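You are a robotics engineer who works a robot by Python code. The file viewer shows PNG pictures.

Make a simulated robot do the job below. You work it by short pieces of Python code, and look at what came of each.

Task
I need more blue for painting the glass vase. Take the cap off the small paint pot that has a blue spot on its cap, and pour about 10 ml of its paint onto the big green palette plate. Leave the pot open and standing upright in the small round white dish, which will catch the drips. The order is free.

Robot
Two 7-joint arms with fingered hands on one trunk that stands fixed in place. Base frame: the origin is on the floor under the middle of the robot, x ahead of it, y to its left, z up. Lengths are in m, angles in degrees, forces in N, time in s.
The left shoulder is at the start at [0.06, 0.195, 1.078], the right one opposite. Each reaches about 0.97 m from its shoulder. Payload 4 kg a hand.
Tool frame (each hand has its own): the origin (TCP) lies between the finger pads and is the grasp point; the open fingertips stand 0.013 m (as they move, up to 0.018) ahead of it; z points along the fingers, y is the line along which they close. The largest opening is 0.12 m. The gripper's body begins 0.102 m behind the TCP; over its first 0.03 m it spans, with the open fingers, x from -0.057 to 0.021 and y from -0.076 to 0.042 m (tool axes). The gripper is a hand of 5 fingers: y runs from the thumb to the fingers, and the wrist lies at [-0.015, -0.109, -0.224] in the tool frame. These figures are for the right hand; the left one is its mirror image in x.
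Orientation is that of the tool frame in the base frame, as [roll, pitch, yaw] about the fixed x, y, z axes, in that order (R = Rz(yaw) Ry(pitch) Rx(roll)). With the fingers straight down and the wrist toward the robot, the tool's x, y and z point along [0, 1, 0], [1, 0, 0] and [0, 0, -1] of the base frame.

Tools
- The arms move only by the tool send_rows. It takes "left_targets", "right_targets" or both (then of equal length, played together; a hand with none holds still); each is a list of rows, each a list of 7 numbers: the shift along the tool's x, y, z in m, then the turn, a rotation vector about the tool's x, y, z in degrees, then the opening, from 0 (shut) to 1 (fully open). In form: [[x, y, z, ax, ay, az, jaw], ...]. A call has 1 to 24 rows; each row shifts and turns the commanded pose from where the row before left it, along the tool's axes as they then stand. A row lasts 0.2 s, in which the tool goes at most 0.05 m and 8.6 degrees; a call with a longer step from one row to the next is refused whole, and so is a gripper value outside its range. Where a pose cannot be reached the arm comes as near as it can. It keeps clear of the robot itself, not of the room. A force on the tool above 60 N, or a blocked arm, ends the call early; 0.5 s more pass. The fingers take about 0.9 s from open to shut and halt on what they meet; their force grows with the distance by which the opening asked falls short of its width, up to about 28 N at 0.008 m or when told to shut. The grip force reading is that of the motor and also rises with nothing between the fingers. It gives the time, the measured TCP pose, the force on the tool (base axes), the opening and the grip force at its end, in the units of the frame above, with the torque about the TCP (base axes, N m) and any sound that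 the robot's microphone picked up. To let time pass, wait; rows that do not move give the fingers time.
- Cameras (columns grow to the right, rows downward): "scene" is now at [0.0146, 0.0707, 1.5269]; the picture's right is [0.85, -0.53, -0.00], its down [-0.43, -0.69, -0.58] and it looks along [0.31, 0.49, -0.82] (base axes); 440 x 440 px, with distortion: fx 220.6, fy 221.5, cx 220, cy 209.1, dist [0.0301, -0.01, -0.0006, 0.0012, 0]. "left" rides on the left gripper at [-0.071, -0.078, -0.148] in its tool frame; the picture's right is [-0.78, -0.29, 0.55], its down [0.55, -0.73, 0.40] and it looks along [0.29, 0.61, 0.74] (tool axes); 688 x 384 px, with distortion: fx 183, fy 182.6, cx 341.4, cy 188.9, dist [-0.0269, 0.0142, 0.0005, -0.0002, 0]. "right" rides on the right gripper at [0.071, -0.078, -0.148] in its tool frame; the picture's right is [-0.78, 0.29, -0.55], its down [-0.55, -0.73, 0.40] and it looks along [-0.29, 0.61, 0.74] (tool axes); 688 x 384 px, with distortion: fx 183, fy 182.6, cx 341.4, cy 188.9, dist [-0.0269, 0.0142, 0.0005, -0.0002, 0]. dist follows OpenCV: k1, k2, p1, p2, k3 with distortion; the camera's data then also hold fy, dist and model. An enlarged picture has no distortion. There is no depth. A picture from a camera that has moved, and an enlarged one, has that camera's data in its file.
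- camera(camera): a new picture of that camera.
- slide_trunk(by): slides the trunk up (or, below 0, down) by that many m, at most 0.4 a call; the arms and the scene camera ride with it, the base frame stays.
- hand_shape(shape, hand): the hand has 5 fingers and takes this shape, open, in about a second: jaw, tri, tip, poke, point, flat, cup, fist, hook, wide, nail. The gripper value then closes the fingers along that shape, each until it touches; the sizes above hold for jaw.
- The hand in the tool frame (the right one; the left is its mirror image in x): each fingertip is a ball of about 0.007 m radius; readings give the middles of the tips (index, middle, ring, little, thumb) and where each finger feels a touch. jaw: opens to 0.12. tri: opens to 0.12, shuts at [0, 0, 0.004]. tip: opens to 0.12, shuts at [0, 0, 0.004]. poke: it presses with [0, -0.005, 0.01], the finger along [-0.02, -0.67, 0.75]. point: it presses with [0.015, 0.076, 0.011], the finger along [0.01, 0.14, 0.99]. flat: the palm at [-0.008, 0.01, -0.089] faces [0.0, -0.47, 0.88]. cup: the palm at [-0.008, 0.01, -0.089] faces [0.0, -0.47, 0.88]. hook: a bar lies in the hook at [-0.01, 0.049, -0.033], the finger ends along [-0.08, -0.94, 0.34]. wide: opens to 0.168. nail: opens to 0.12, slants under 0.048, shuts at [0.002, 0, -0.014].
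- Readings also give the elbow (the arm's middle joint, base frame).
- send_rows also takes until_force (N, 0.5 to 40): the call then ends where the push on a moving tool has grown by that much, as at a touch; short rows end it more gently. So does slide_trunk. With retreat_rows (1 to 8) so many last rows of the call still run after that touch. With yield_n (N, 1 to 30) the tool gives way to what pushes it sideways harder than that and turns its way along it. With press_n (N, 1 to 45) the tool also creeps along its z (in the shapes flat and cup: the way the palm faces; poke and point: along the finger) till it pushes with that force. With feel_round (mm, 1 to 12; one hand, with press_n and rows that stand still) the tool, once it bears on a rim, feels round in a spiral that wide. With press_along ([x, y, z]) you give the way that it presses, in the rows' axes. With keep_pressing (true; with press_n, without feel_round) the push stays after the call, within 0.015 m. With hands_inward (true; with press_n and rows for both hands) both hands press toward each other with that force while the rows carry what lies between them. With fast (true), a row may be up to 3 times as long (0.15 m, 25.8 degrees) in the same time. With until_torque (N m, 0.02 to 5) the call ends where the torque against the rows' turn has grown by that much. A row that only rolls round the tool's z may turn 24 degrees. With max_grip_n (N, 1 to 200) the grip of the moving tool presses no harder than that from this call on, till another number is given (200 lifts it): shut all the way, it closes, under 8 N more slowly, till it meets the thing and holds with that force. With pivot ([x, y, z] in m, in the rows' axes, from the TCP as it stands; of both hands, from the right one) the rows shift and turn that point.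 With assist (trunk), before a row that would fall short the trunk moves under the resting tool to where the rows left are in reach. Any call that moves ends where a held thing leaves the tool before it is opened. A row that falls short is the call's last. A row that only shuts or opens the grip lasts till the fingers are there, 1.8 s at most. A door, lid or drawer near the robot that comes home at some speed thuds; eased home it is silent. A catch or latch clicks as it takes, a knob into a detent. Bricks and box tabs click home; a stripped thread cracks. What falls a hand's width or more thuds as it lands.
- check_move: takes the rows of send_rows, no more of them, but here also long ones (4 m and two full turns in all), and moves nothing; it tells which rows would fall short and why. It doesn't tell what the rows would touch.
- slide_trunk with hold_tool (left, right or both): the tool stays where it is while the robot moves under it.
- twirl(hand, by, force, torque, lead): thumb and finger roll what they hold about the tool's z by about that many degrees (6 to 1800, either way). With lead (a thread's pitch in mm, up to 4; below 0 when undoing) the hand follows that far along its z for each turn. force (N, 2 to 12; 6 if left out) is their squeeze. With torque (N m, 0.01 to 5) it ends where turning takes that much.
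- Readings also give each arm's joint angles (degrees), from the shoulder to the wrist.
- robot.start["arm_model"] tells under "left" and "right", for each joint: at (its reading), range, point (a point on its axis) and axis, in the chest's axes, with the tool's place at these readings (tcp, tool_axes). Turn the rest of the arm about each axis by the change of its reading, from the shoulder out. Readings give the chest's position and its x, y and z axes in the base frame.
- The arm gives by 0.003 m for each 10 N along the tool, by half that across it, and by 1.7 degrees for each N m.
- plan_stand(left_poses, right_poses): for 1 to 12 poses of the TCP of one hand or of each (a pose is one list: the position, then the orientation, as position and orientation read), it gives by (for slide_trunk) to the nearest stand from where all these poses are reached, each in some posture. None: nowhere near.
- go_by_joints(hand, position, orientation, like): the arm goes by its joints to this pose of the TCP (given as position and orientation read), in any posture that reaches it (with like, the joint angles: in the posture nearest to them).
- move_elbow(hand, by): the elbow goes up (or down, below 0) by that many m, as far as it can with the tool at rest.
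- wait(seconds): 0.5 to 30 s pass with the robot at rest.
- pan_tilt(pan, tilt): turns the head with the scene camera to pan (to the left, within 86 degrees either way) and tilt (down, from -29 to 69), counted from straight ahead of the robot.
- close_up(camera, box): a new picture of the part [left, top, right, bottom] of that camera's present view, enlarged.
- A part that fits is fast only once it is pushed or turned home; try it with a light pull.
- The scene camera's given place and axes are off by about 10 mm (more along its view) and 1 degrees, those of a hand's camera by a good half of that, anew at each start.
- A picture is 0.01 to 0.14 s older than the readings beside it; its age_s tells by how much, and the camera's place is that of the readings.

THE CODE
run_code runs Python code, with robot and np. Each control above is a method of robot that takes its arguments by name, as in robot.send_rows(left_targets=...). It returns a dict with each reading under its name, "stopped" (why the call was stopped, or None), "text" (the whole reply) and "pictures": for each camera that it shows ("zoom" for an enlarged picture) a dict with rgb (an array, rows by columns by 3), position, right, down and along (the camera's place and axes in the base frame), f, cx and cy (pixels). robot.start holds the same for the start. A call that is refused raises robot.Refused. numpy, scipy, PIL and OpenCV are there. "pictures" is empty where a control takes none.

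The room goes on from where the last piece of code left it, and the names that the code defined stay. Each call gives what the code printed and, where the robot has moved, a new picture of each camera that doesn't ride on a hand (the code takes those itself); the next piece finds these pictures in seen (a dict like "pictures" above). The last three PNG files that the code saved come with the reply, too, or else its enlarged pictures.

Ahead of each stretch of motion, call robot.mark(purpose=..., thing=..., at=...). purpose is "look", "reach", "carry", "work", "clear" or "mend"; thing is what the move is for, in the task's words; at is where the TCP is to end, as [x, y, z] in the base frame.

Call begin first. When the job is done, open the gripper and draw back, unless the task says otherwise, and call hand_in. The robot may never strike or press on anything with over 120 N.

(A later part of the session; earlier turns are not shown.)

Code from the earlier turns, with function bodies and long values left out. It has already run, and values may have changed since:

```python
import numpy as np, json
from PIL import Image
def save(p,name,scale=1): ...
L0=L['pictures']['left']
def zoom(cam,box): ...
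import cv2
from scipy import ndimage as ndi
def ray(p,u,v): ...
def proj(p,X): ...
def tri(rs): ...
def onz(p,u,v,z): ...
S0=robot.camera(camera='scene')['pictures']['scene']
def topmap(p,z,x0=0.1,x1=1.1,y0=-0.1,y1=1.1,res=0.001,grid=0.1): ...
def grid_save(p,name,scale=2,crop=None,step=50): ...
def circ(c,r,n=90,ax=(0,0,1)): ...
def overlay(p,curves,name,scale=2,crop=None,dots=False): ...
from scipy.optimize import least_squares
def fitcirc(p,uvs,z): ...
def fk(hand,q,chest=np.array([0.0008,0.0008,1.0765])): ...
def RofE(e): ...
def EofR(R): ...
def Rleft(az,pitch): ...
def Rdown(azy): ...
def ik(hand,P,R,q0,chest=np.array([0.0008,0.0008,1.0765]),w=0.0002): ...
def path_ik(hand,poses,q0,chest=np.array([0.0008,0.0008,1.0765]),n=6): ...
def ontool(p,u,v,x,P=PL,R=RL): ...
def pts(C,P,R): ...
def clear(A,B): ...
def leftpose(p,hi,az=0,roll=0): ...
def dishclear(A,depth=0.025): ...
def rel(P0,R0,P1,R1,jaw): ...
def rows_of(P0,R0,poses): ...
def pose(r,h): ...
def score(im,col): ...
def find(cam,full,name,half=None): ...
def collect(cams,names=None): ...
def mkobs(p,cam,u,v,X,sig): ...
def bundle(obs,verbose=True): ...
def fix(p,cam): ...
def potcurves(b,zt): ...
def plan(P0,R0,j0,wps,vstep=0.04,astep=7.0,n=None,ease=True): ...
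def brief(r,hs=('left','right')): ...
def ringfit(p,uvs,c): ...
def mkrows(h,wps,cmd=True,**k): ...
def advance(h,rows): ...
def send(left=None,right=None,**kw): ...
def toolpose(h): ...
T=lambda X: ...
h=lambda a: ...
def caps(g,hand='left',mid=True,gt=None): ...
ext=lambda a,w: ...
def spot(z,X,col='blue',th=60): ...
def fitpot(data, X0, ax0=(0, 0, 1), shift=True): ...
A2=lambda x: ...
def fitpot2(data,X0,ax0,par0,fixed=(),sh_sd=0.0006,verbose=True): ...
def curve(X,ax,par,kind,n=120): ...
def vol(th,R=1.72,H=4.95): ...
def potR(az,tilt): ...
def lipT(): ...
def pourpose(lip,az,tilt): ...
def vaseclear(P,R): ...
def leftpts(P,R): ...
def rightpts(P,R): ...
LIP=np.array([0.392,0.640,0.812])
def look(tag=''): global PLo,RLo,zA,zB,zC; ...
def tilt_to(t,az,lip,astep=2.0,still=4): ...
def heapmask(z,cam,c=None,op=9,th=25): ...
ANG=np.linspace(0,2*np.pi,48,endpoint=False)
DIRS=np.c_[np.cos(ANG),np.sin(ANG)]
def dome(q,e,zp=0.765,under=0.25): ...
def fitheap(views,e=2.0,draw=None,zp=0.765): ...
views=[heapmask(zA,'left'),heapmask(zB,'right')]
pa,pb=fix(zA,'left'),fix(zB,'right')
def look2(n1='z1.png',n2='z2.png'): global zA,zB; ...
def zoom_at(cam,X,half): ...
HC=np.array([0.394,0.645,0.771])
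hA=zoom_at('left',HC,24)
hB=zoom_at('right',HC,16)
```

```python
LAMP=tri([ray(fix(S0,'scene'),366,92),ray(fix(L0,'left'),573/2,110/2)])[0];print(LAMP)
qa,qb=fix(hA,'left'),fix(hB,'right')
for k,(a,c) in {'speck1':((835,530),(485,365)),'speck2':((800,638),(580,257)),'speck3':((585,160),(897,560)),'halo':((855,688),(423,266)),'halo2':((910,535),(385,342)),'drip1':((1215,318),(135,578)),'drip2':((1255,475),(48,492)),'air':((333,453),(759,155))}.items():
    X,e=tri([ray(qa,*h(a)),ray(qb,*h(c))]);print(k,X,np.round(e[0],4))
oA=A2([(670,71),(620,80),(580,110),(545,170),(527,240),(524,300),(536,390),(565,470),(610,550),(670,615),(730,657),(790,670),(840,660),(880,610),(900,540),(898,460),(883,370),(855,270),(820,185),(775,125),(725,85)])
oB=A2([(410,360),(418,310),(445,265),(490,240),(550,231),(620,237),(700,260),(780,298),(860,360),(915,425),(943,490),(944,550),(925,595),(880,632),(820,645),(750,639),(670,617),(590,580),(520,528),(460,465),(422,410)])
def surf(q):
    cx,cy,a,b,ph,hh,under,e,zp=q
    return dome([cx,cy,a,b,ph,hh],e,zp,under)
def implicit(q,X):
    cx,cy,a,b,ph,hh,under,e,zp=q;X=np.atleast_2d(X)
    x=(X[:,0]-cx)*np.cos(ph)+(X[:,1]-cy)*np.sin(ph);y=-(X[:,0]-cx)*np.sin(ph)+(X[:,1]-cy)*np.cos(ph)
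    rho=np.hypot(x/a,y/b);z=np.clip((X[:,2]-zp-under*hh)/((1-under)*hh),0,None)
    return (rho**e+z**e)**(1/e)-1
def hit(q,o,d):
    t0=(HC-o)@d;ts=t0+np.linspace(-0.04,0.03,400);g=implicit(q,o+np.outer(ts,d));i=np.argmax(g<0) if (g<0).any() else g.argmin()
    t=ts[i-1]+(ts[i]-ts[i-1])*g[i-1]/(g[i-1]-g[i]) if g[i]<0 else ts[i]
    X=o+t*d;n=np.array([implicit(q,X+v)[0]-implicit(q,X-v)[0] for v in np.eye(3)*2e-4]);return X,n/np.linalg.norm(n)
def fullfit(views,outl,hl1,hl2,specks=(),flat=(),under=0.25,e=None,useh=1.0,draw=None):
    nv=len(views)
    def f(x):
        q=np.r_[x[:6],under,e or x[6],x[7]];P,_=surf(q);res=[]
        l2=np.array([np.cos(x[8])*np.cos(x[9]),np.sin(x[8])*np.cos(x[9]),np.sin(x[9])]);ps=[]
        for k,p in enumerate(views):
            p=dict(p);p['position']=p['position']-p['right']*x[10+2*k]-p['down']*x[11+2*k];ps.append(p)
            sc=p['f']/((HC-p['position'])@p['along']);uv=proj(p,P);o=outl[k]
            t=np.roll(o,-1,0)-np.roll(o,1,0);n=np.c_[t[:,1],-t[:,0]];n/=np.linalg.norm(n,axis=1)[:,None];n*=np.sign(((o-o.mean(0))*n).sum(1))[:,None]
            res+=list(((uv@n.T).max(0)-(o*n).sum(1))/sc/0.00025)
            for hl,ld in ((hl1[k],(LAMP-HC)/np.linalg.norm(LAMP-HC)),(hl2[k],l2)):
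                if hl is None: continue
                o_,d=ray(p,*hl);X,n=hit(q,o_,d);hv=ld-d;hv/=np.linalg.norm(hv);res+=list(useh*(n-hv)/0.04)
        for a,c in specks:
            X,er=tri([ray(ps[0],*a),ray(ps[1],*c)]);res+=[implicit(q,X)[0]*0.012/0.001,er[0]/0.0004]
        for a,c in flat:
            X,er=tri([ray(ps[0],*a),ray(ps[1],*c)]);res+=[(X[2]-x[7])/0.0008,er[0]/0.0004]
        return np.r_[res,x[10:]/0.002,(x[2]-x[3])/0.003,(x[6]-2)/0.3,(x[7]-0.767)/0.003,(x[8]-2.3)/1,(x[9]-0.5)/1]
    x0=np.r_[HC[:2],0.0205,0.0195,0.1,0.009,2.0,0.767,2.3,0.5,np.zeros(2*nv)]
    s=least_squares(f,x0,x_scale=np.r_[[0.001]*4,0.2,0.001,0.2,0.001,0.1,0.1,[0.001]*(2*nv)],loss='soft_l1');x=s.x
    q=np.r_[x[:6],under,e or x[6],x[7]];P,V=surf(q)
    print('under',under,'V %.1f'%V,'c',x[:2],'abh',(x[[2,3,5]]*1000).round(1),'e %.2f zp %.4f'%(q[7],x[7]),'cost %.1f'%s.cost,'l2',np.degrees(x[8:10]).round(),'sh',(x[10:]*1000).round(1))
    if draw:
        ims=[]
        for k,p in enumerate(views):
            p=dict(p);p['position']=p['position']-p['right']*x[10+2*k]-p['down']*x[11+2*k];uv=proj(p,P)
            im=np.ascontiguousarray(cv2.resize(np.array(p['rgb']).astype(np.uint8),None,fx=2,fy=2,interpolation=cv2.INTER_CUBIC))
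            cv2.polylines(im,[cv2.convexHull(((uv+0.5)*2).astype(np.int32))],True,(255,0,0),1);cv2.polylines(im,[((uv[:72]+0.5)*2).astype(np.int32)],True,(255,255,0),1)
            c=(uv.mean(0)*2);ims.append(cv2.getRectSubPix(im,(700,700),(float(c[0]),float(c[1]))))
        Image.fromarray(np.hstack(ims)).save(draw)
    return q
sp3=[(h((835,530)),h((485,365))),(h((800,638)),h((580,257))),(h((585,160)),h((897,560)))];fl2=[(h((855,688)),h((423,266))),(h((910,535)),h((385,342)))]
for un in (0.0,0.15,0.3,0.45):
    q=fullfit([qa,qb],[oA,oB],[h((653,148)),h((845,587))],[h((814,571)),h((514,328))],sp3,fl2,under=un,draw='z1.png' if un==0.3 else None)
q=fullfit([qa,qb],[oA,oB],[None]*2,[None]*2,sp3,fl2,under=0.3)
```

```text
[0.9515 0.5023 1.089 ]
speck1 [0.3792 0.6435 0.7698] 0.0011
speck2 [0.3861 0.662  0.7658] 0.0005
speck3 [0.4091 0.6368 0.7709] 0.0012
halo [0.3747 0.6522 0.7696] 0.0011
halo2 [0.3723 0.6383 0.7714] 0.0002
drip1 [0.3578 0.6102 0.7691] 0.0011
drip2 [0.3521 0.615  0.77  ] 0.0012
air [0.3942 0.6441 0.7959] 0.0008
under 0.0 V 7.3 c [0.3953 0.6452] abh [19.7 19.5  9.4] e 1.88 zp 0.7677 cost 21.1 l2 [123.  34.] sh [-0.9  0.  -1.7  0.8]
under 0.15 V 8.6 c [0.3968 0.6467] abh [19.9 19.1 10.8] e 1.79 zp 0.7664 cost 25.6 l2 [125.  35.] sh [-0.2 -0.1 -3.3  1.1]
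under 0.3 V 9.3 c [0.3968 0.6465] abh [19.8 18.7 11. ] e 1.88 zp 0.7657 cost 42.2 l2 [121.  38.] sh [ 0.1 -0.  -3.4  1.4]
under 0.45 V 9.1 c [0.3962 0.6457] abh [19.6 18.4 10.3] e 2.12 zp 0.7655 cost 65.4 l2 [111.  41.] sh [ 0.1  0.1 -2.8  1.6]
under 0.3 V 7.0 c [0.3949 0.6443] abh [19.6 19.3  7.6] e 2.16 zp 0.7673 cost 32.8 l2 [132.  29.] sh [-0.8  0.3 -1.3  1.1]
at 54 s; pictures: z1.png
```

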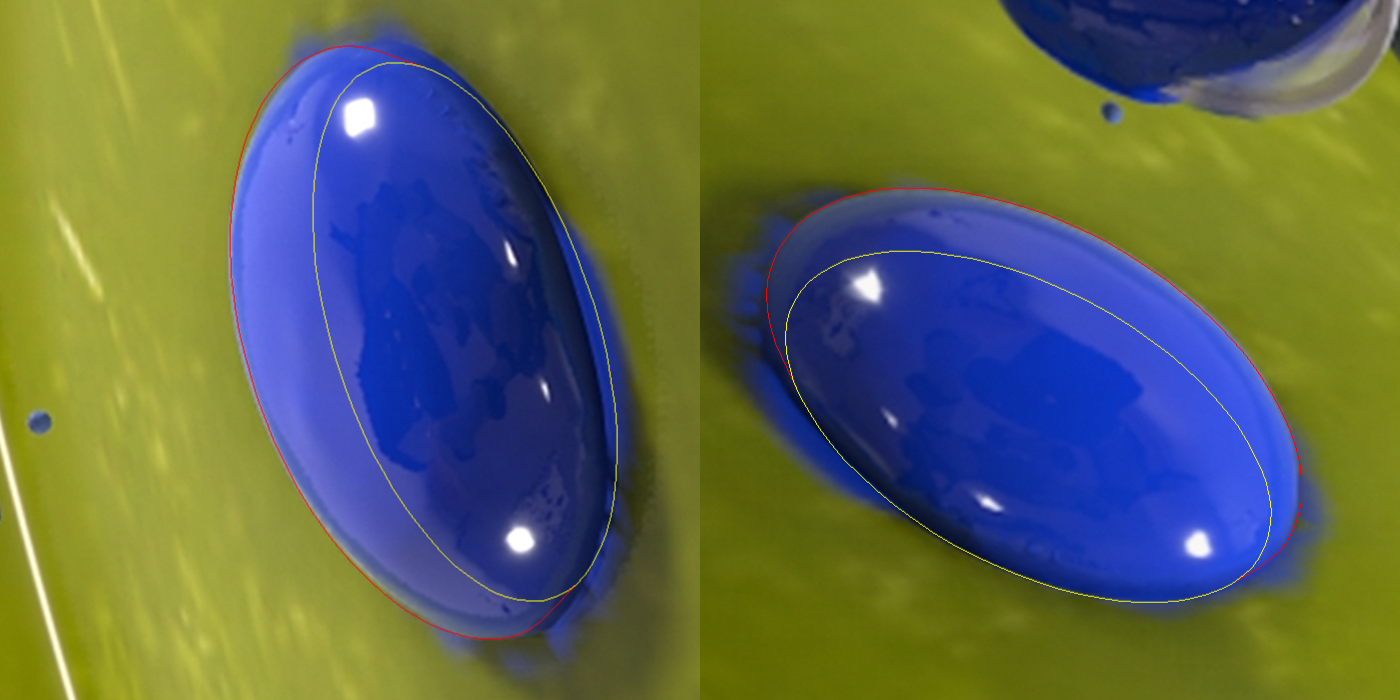

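```python
def surf(q):
    cx,cy,a,b,ph,hh,under,e,zp=q
    t=np.linspace(0,2*np.pi,72,endpoint=False);w=np.linspace(0,np.pi/2,24)
    s_=np.linspace(-0.8,0,8)[:-1]
    c2=under*hh/0.8;drop=min(np.sqrt(abs(a*b))*0.9,c2**2*np.sqrt(abs(a*b))/((1-under)*hh)**2)/np.sqrt(abs(a*b))
    rr=np.r_[1-drop*(1-np.sqrt(1-s_**2)),np.cos(w)**(2/e)];zz=np.r_[under*hh+s_*c2,(under+(1-under)*np.sin(w)**(2/e))*hh]
    X=np.outer(rr,a*np.cos(t));Y=np.outer(rr,b*np.sin(t));Z=np.outer(zz,np.ones_like(t))
    P=np.c_[cx+(X*np.cos(ph)-Y*np.sin(ph)).ravel(),cy+(X*np.sin(ph)+Y*np.cos(ph)).ravel(),zp+Z.ravel()]
    return P,np.trapezoid(np.pi*a*b*rr**2,zz)*1e6
for un in (0.001,0.1,0.2,0.3,0.4):
    q=fullfit([qa,qb],[oA,oB],[h((653,148)),h((845,587))],[h((814,571)),h((514,328))],(),fl2,under=un,draw='z1.png' if un==0.1 else None)
print('no highlights')
for un in (0.001,0.1,0.2,0.3,0.4):
    q=fullfit([qa,qb],[oA,oB],[None]*2,[None]*2,(),fl2,under=un,draw='z2.png' if un==0.4 else None)
```

```text
under 0.001 V 7.3 c [0.3952 0.6451] abh [19.7 19.4  9.4] e 1.91 zp 0.7677 cost 14.3 l2 [123.  34.] sh [-1.   0.  -1.6  0.8]
under 0.1 V 8.0 c [0.3964 0.6463] abh [19.8 19.2 10.4] e 1.73 zp 0.7670 cost 14.1 l2 [126.  34.] sh [-0.5 -0.1 -2.8  1. ]
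under 0.2 V 8.8 c [0.3968 0.6466] abh [19.8 18.9 11. ] e 1.72 zp 0.7663 cost 20.2 l2 [125.  35.] sh [-0.2 -0.1 -3.3  1.1]
under 0.3 V 9.7 c [0.3967 0.6464] abh [19.7 18.9 11.5] e 1.83 zp 0.7656 cost 28.5 l2 [122.  37.] sh [ 0.1 -0.  -3.3  1.4]
under 0.4 V 10.6 c [0.3962 0.6457] abh [19.7 18.8 12.5] e 1.93 zp 0.7646 cost 35.4 l2 [119.  38.] sh [ 0.3  0.1 -2.9  1.6]
no highlights
under 0.001 V 6.9 c [0.3949 0.6447] abh [19.7 19.6  8.8] e 1.92 zp 0.7679 cost 12.4 l2 [132.  29.] sh [-1.1  0.1 -1.2  0.7]
under 0.1 V 7.5 c [0.3952 0.645 ] abh [19.7 19.6 10.2] e 1.58 zp 0.7676 cost 12.7 l2 [132.  29.] sh [-1.   0.1 -1.5  0.8]
under 0.2 V 8.0 c [0.3957 0.6454] abh [19.7 19.2  9.8] e 1.78 zp 0.7670 cost 16.6 l2 [132.  29.] sh [-0.6  0.  -2.1  1. ]
under 0.3 V 7.9 c [0.3946 0.6444] abh [19.6 19.4  8.8] e 2.08 zp 0.7668 cost 22.3 l2 [132.  29.] sh [-0.8  0.1 -1.1  1.3]
under 0.4 V 8.6 c [0.3945 0.6436] abh [19.5 19.4  9.5] e 2.16 zp 0.7664 cost 26.4 l2 [132.  29.] sh [-0.4  0.5 -1.1  1.4]
at 54 s; pictures: z1.png, z2.png
```

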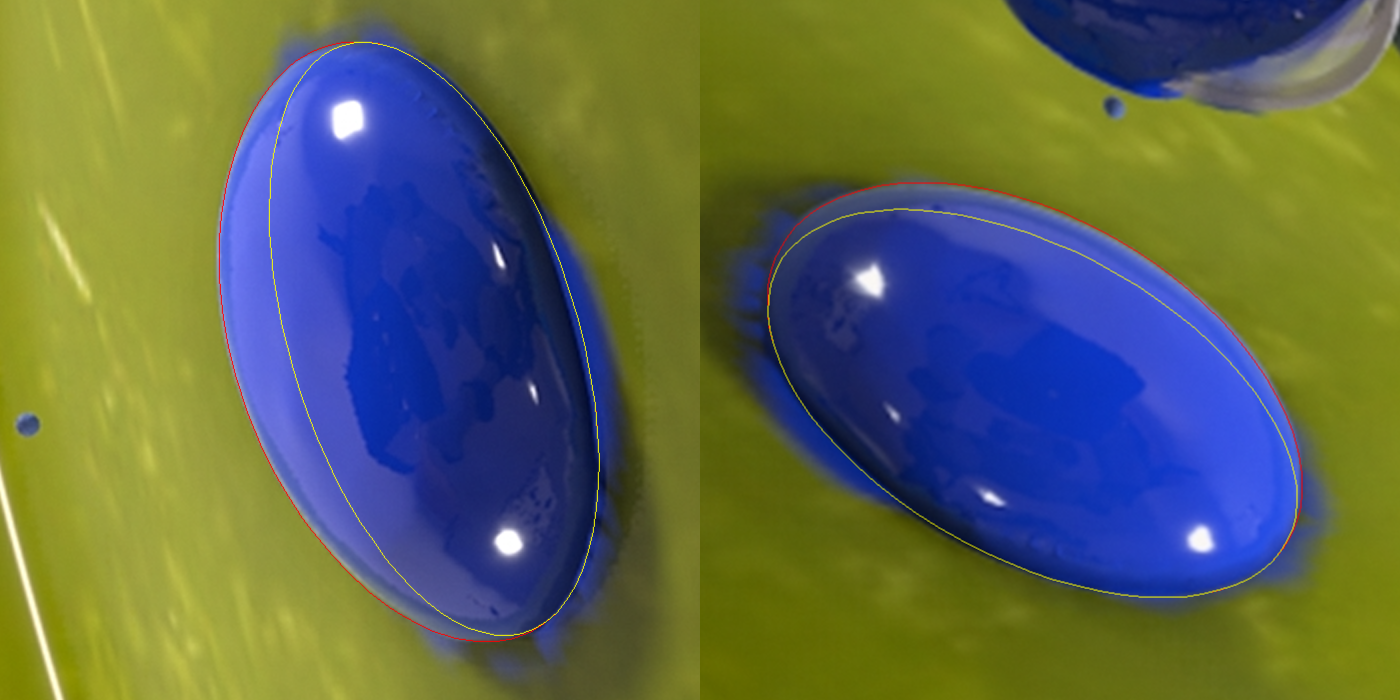

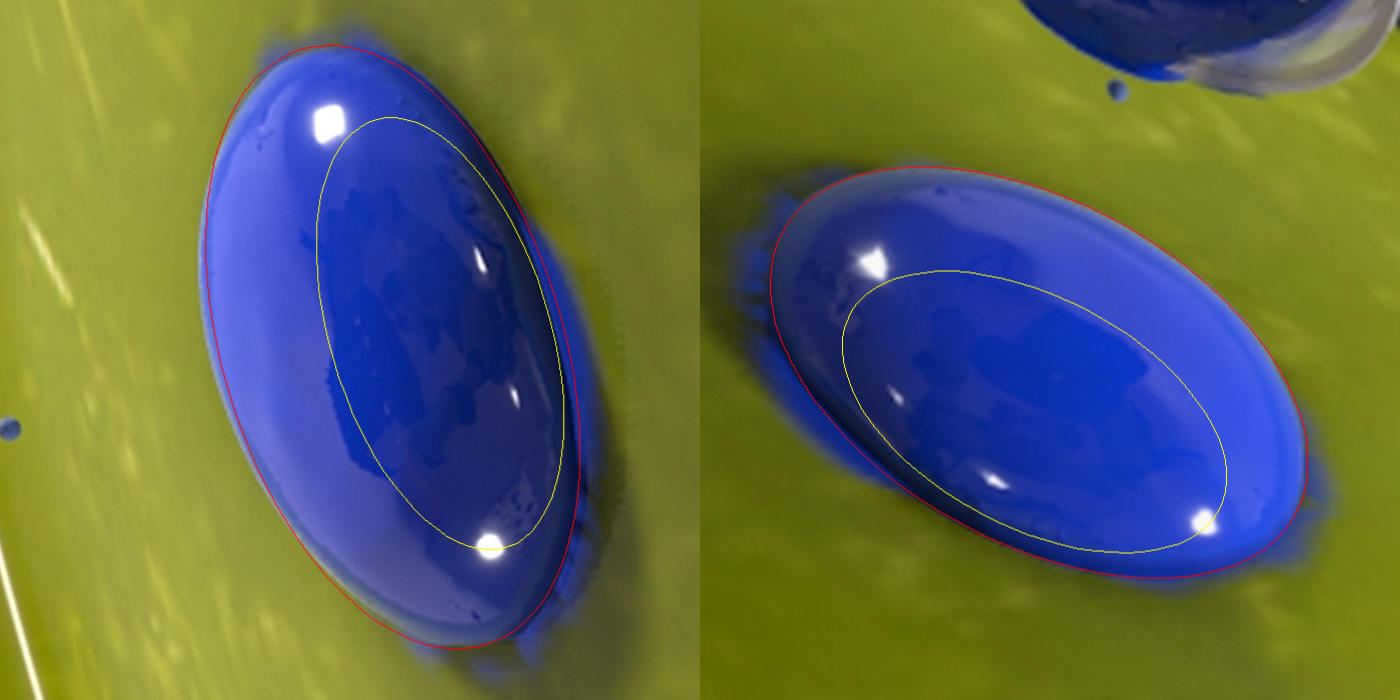

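```python
r=tilt_to(109,-111,LIP-[0,0,0.008],astep=1.2,still=8)
hA2=zoom_at('left',HC,26);hB2=zoom_at('right',HC,17)
save(hA2,'z1.png',2);save(hB2,'z2.png',2);look2(None);save(zA,'z3.png',2)
```

```text
t 57.1 stopped None
left [0.3977, 0.6448, 0.8296] [175.3, -55.3, 74.3] F [0.2, -1.0, 0.3] T [-0.02, 0.0, -0.02] gap 0.0216 grip 27.6 q [-76.7, -32.5, -124.9, 131.3, -15.8, -40.3, -102.2]
{'left_mean force': [0.18, -0.01, -0.07], 'left_fingertips': [[-0.0096, 0.0184, 0.0046], [0.0081, 0.0187, 0.0042], [0.0235, -0.0064, -0.0783], [0.0382, -0.0069, -0.0834], [0.0, -0.0256, 0.0039]], 'left_touch': [[-0.0088, 0.0136, 0.0025], [0.0079, 0.0149, 0.0055], None, None, [0.0, -0.0211, 0.0036]], 'right_mean force': [-0.28, 0.08, 0.02], "left joints allow a turn about the tool's z of": [40.0, -120.0], 'chest position': [0.0016, 0.0027, 1.0797]}
left cmd [0.3975 0.6465 0.8276] err mm [ 0.2 -1.7  2. ] deg [-0.  -0.1 -0.3]
at 57 s; pictures: scene, z1.png, z2.png, z3.png
```

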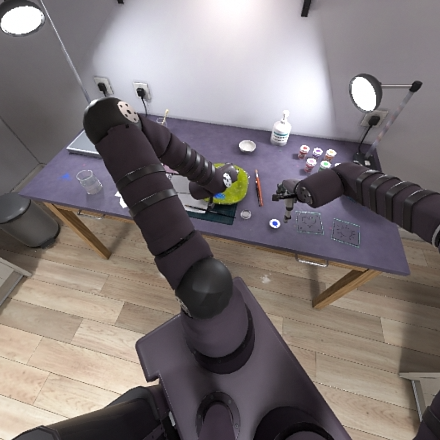

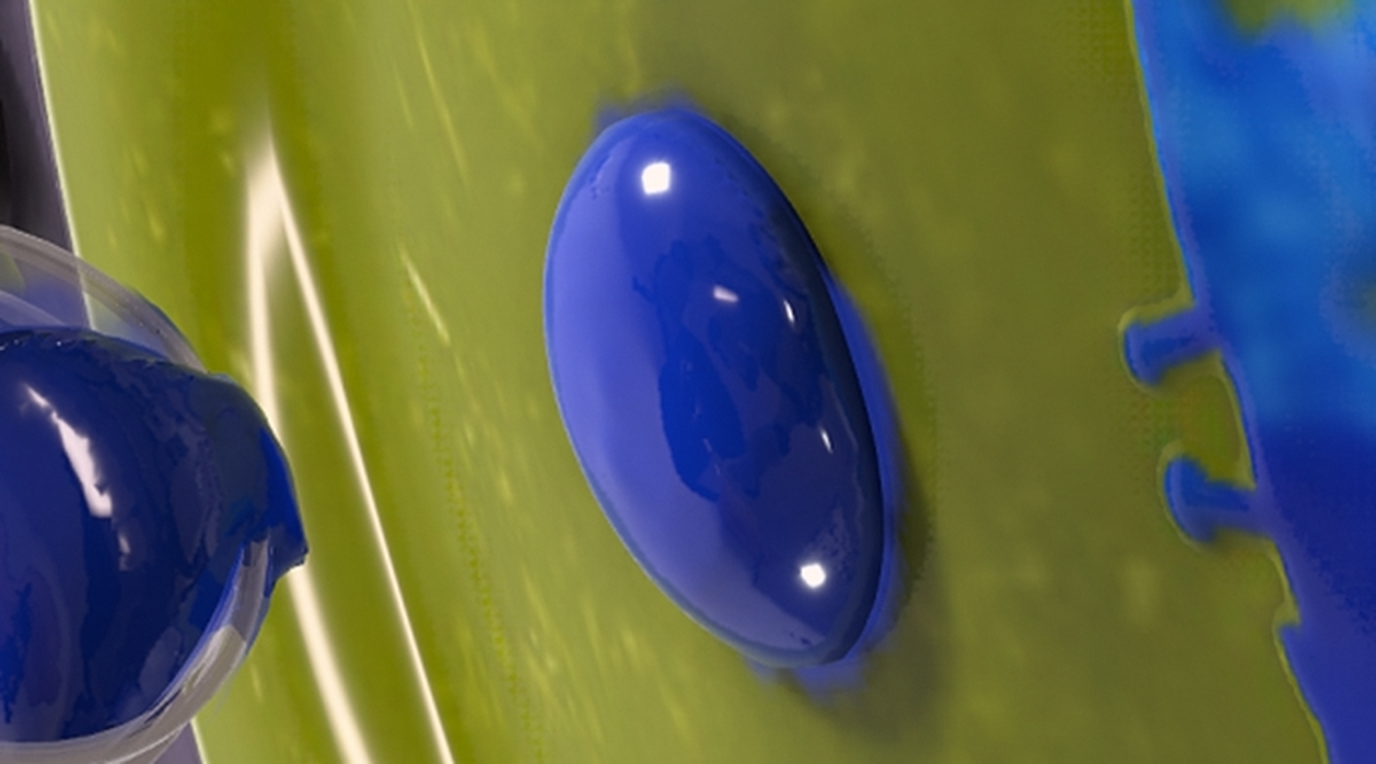

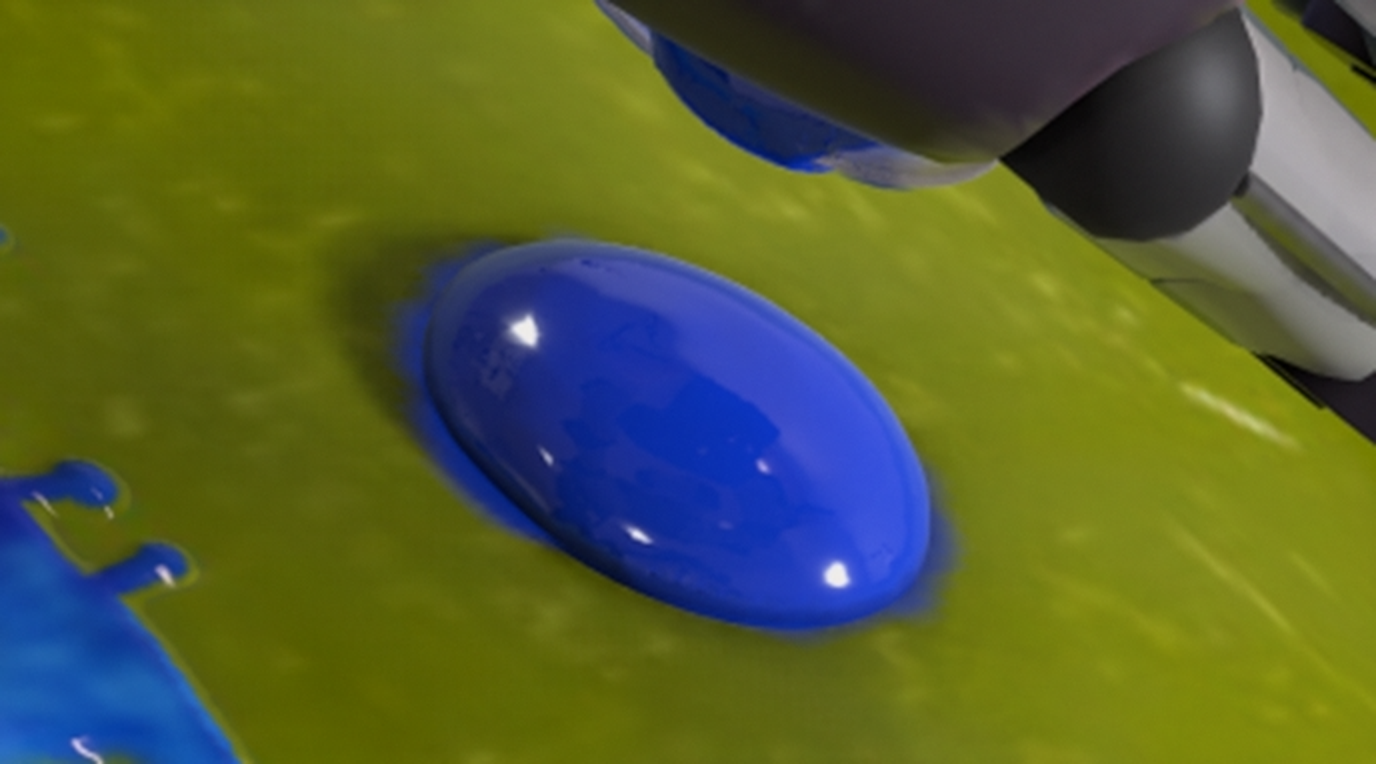

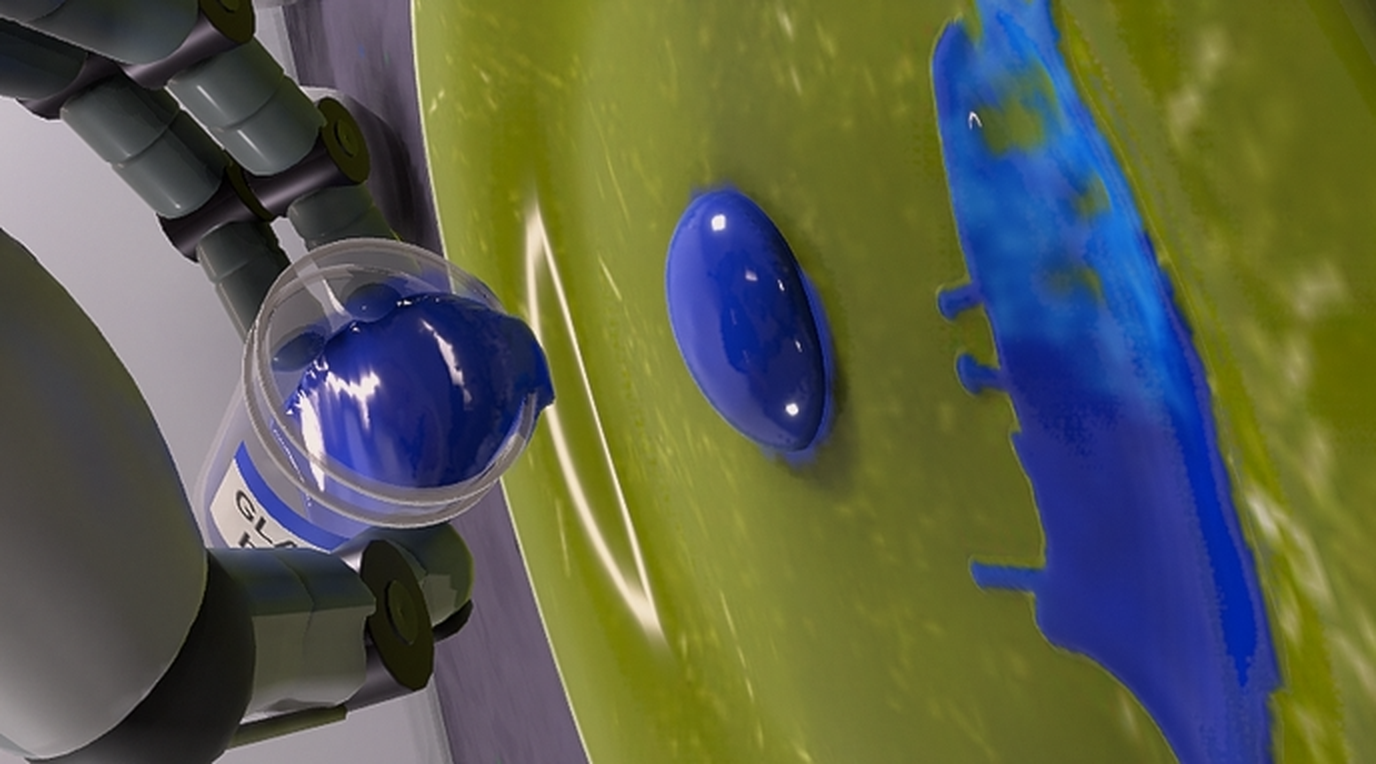

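```python
qa2=fix(hA2,'left')
oA2=A2([(665,109),(625,118),(590,148),(562,195),(547,255),(544,320),(555,400),(582,475),(625,550),(680,612),(740,652),(795,667),(840,658),(870,620),(884,560),(880,480),(862,385),(832,290),(795,215),(750,155),(710,120)])
for un in (0.001,0.1,0.2,0.3):
    q=fullfit([qa,qb,qa2],[oA,oB,oA2],[h((653,148)),h((845,587)),h((656,177))],[h((814,571)),h((514,328)),h((813,575))],(),fl2,under=un)
def area():
    z=zoom('right',[220,55,290,125]);p,m=heapmask(z,'right',HC);return m.sum()
a0=area();print('area',a0)
t=109
while t<115:
    t+=2
    w=pourpose(LIP-[0,0,0.008],-111,t)
    robot.mark(purpose='work',thing='blue paint onto the green palette plate',at=w[0].tolist())
    r=send(left=mkrows('left',[(*w,0.0)],n=2)+[[0]*7]*5)
    a=area();print('TILT',t,'area',a,a/a0)
    if a>a0*1.04: break
hA3=zoom_at('left',HC,28);hB3=zoom_at('right',HC,18)
save(hA3,'z1.png',2);save(hB3,'z2.png',2);look2(None);save(zA,'z3.png',2)
```

```text
code56:6: RuntimeWarning: divide by zero encountered in power
  rr=np.r_[1-drop*(1-np.sqrt(1-s_**2)),np.cos(w)**(2/e)];zz=np.r_[under*hh+s_*c2,(under+(1-under)*np.sin(w)**(2/e))*hh]
code56:9: RuntimeWarning: overflow encountered in square
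  return P,np.trapezoid(np.pi*a*b*rr**2,zz)*1e6
numpy/_core/_methods.py:51: RuntimeWarning: invalid value encountered in reduce
  return umr_sum(a, axis, dtype, out, keepdims, initial, where)
code4:19: RuntimeWarning: invalid value encountered in divide
  return np.c_[p['f']*c[:,0]/c[:,2]+p['cx'],fy*c[:,1]/c[:,2]+p['cy']]
code55:14: RuntimeWarning: divide by zero encountered in power
  return (rho**e+z**e)**(1/e)-1
code55:17: RuntimeWarning: divide by zero encountered in scalar divide
  t=ts[i-1]+(ts[i]-ts[i-1])*g[i-1]/(g[i-1]-g[i]) if g[i]<0 else ts[i]
code55:12: RuntimeWarning: invalid value encountered in add
  x=(X[:,0]-cx)*np.cos(ph)+(X[:,1]-cy)*np.sin(ph);y=-(X[:,0]-cx)*np.sin(ph)+(X[:,1]-cy)*np.cos(ph)
code55:18: RuntimeWarning: invalid value encountered in divide
  X=o+t*d;n=np.array([implicit(q,X+v)[0]-implicit(q,X-v)[0] for v in np.eye(3)*2e-4]);return X,n/np.linalg.norm(n)
under 0.001 V 7.3 c [0.3953 0.6457] abh [19.7 19.6  9.7] e 1.83 zp 0.7679 cost 17.7 l2 [123.  33.] sh [-0.6 -0.4 -1.7  1.3 -0.5  0.7]
under 0.1 V 8.1 c [0.3968 0.6473] abh [19.8 19.2 10.7] e 1.70 zp 0.7668 cost 17.3 l2 [126.  34.] sh [-0.3 -0.5 -3.3  1.3 -0.2  0.5]
under 0.2 V 9.0 c [0.3976 0.6481] abh [19.9 19.  11.4] e 1.67 zp 0.7658 cost 28.3 l2 [126.  35.] sh [ 0.  -0.6 -4.2  1.5  0.   0.5]
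under 0.3 V 9.9 c [0.3977 0.6481] abh [19.8 18.9 11.8] e 1.77 zp 0.7649 cost 43.7 l2 [124.  36.] sh [ 0.2 -0.6 -4.3  1.7  0.2  0.6]
area 8663
t 58.6 stopped None
left [0.3974, 0.6448, 0.8296] [175.2, -57.2, 74.5] F [0.4, -0.5, 0.2] T [0.02, -0.02, 0.02] gap 0.0216 grip 28.0 q [-76.9, -33.3, -125.3, 131.8, -16.3, -42.6, -103.9]
{'left_mean force': [0.24, -0.18, -0.03], 'left_fingertips': [[-0.0096, 0.0184, 0.0046], [0.0081, 0.0187, 0.0042], [0.0235, -0.0064, -0.0783], [0.0382, -0.0069, -0.0834], [0.0, -0.0256, 0.0039]], 'left_touch': [[-0.0086, 0.0142, 0.0033], [0.0085, 0.0151, 0.0048], None, None, [0.0003, -0.0213, 0.0025]], 'right_mean force': [0.09, -0.06, 0.06], "left joints allow a turn about the tool's z of": [40.0, -120.0], 'chest position': [0.0016, 0.0027, 1.0797]}
left cmd [0.3972 0.6457 0.8278] err mm [ 0.2 -0.9  1.8] deg [-0.1  0.  -0.2]
TILT 111 area 9529 1.0999653699642156
at 59 s; pictures: scene, z1.png, z2.png, z3.png
```

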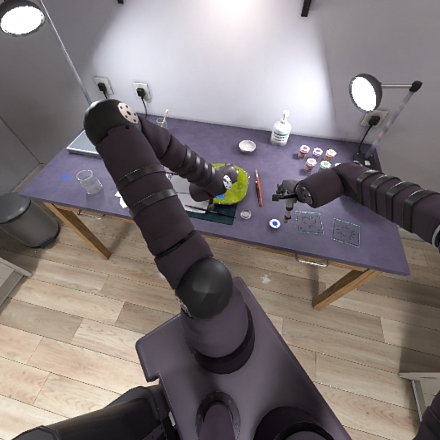

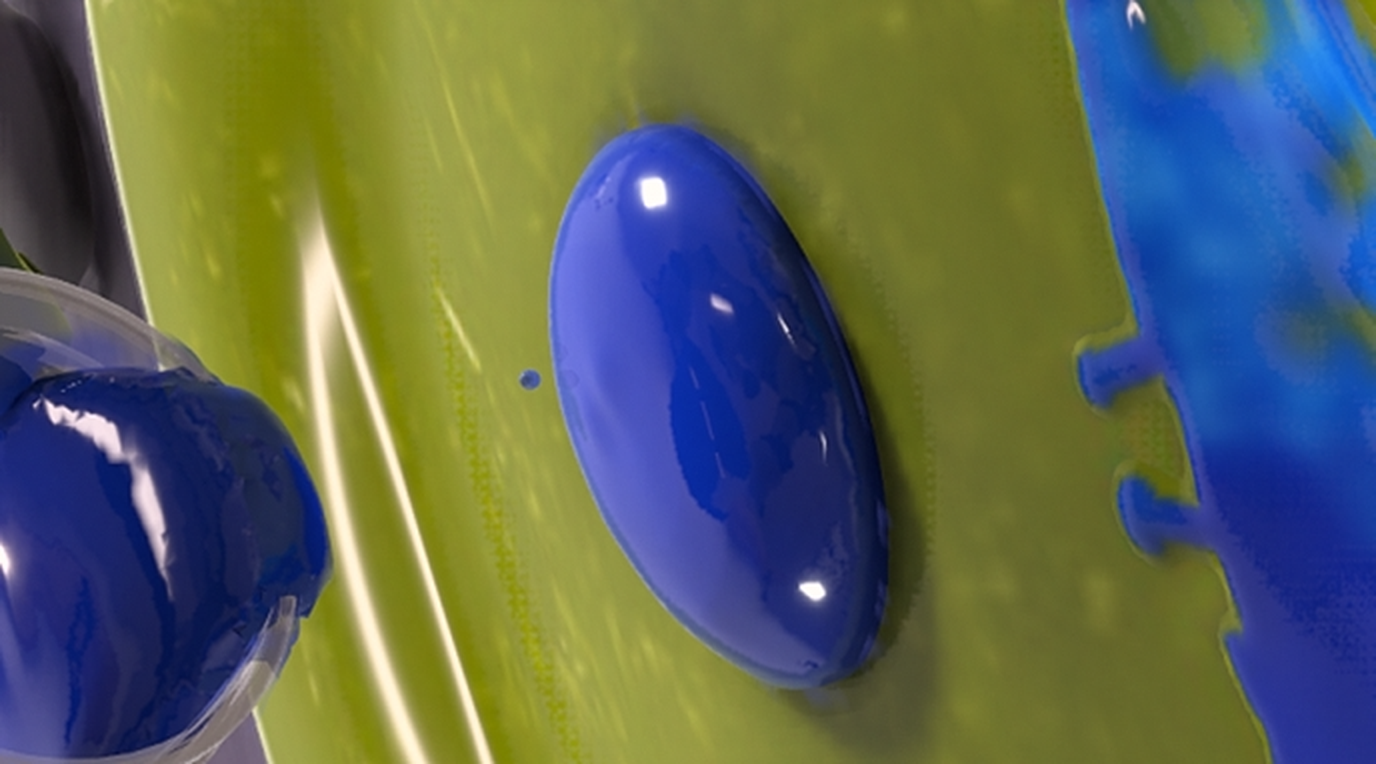

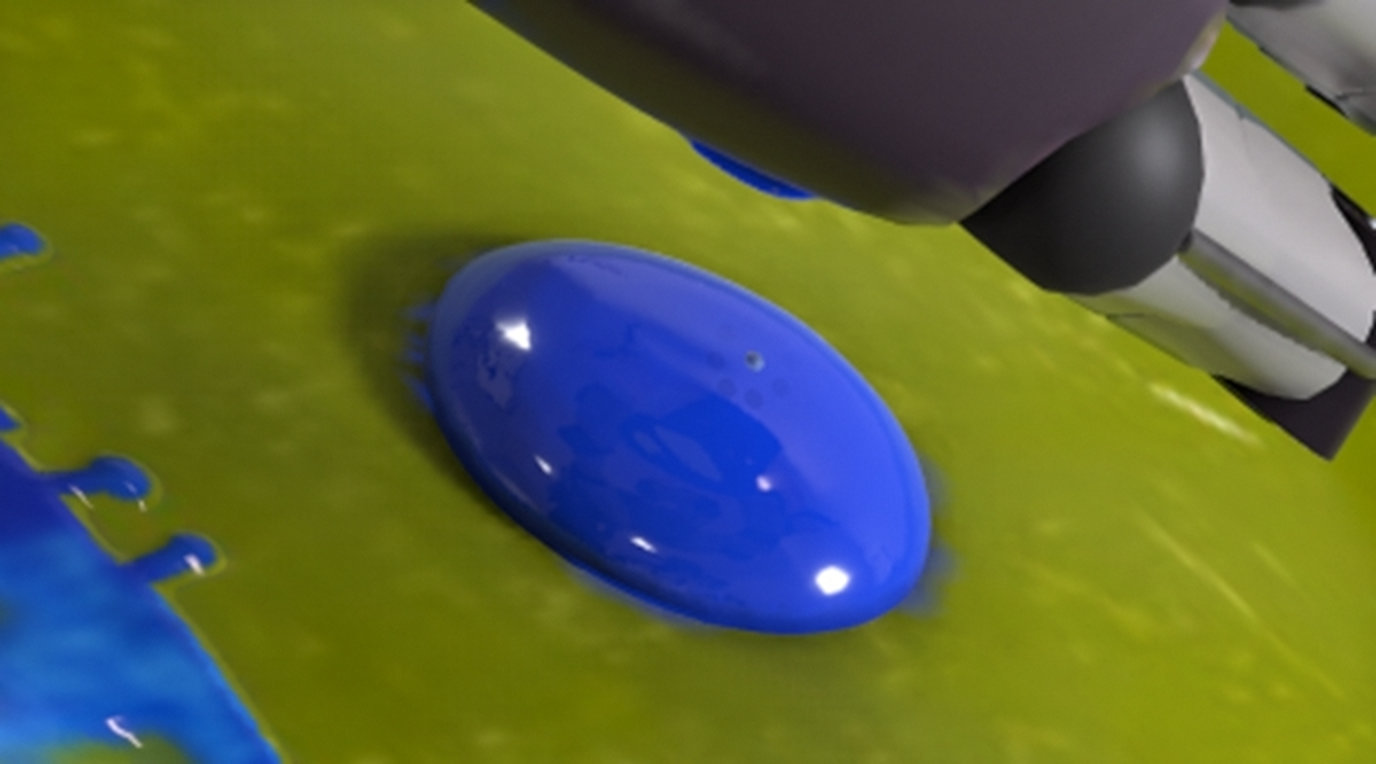

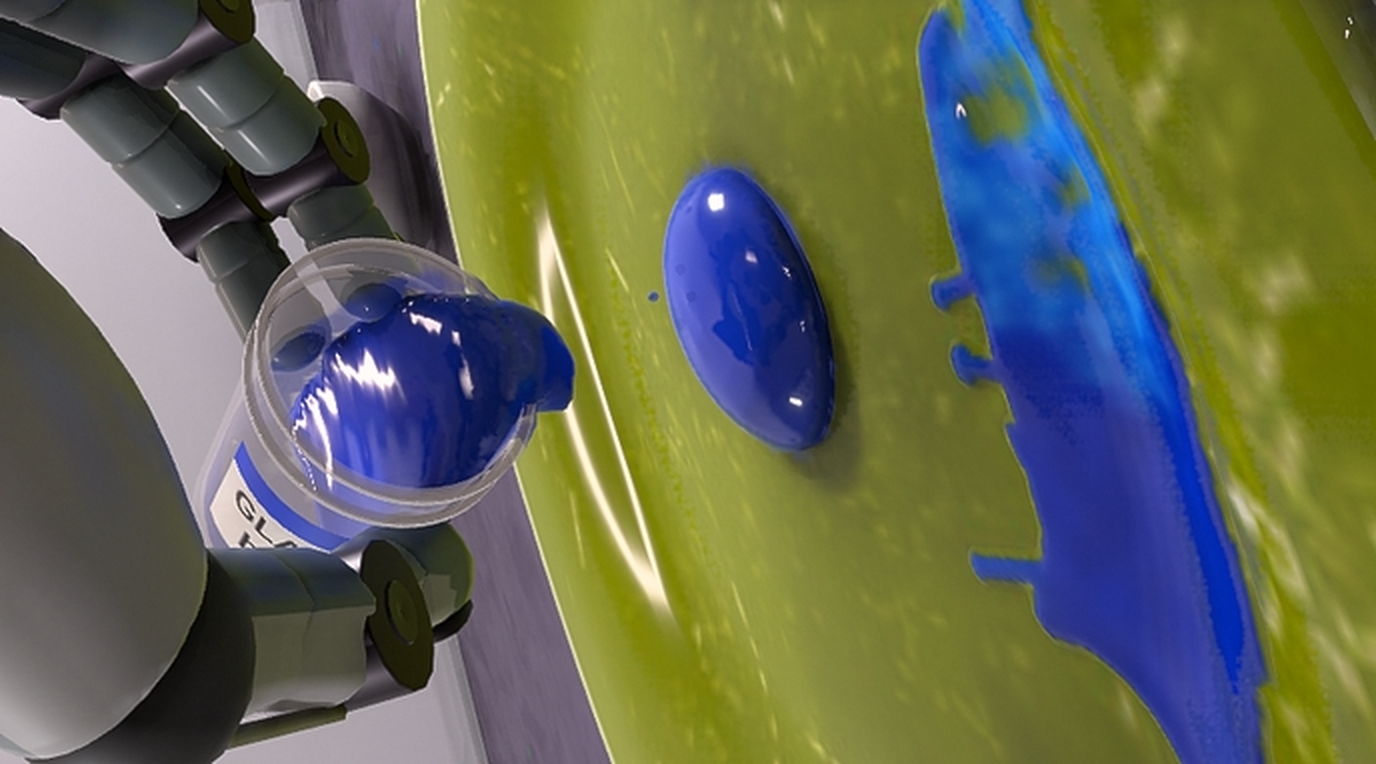

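```python
print('area',area(),a0)
hA4=zoom_at('left',HC,28);hB4=zoom_at('right',HC,18)
save(hA4,'z1.png',2);save(hB4,'z2.png',2)
```

```text
area 9454 8663
at 59 s; pictures: z1.png, z2.png
```

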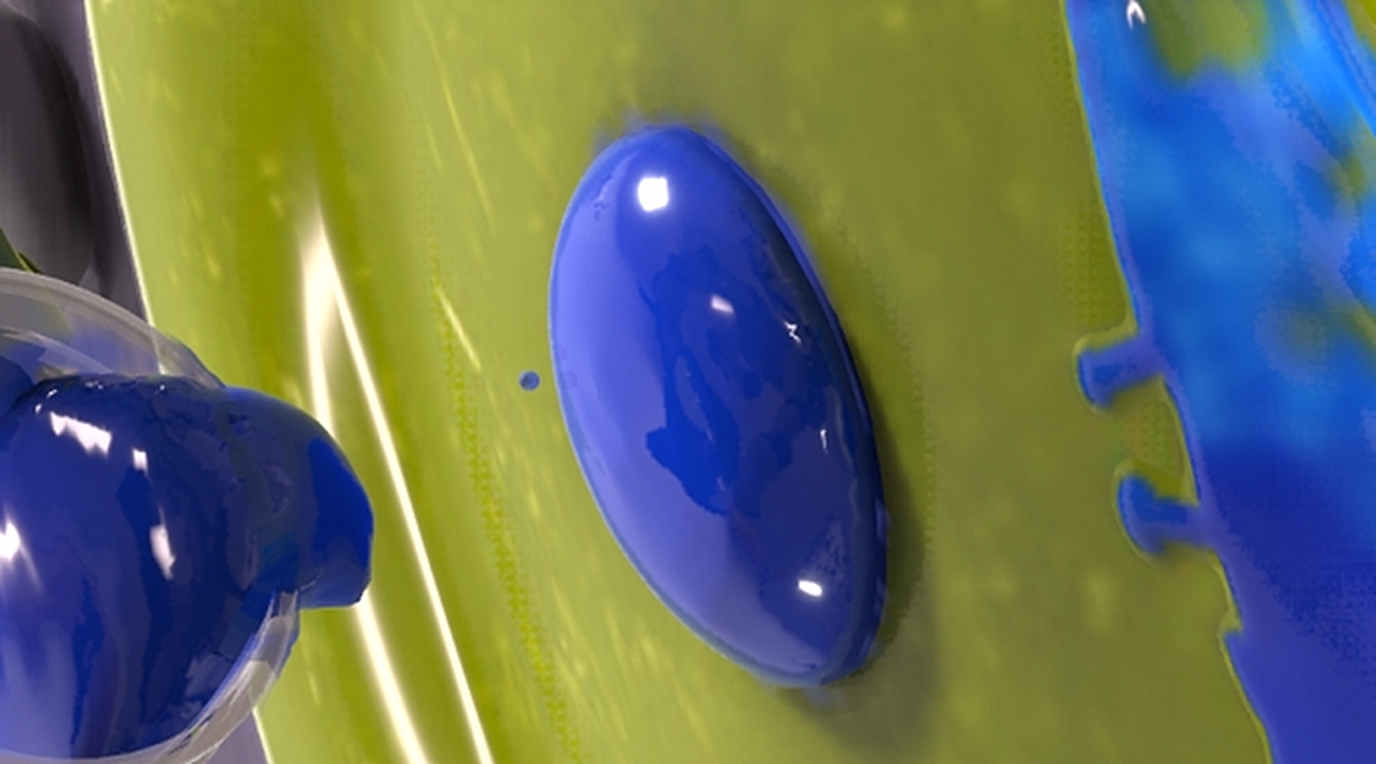

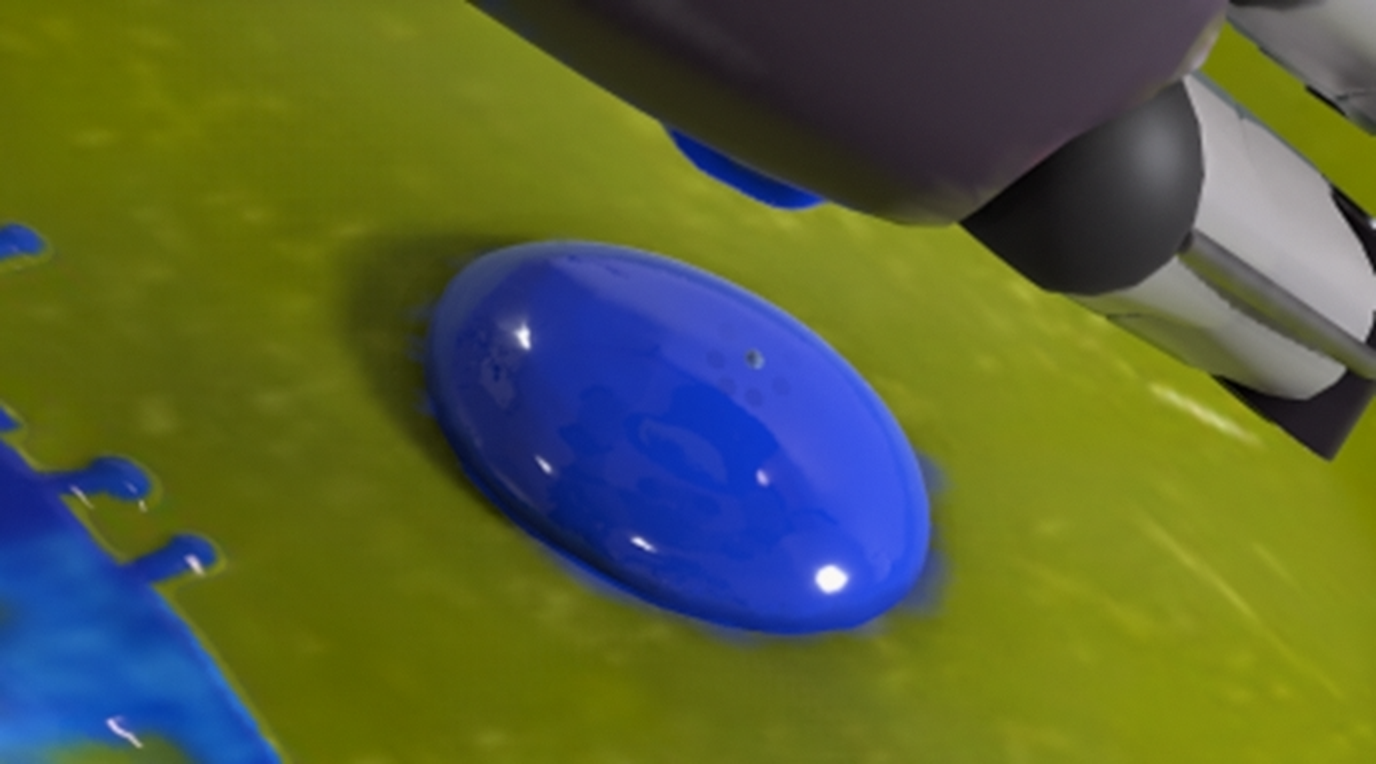

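```python
qa4,qb4=fix(hA4,'left'),fix(hB4,'right')
oA4=A2([(665,126),(625,137),(590,168),(565,215),(551,275),(550,340),(562,420),(590,500),(630,570),(685,630),(745,672),(805,687),(850,674),(878,635),(888,570),(884,490),(866,395),(837,305),(800,232),(755,172),(710,136)])
oB4=A2([(426,365),(433,315),(460,272),(505,248),(565,240),(630,247),(700,268),(780,308),(850,360),(905,425),(928,485),(930,545),(912,590),(870,622),(810,634),(745,630),(670,610),(595,574),(530,528),(472,468),(438,415)])
import warnings;warnings.filterwarnings('ignore')
for un in (0.001,0.1,0.2):
    q=fullfit([qa4,qb4],[oA4,oB4],[h((652,193)),h((831,578))],[h((810,588)),h((520,336))],(),[(h((1103,375)),h((195,555)))][:0],under=un,draw='z1.png' if un==0.1 else None)
print(tri([ray(qa4,*h((529,381))),ray(qb4,*h((754,359)))]))
```

```text
under 0.001 V 9.3 c [0.3933 0.6434] abh [20.8 20.9 10.3] e 1.97 zp 0.7676 cost 12.1 l2 [125.  35.] sh [-1.1  1.9  0.6  1.1]
under 0.1 V 9.7 c [0.3934 0.6438] abh [20.8 20.8 10.9] e 1.80 zp 0.7674 cost 12.7 l2 [124.  35.] sh [-1.1  1.8  0.5  1.3]
under 0.2 V 10.8 c [0.3942 0.645 ] abh [20.9 20.2 11.6] e 1.81 zp 0.7665 cost 14.8 l2 [125.  37.] sh [-0.7  1.3 -0.4  2. ]
(array([0.3967, 0.641 , 0.7821]), [np.float64(0.0015418581398060963), np.float64(0.0015418581398060373)])
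at 59 s; pictures: z1.png
```

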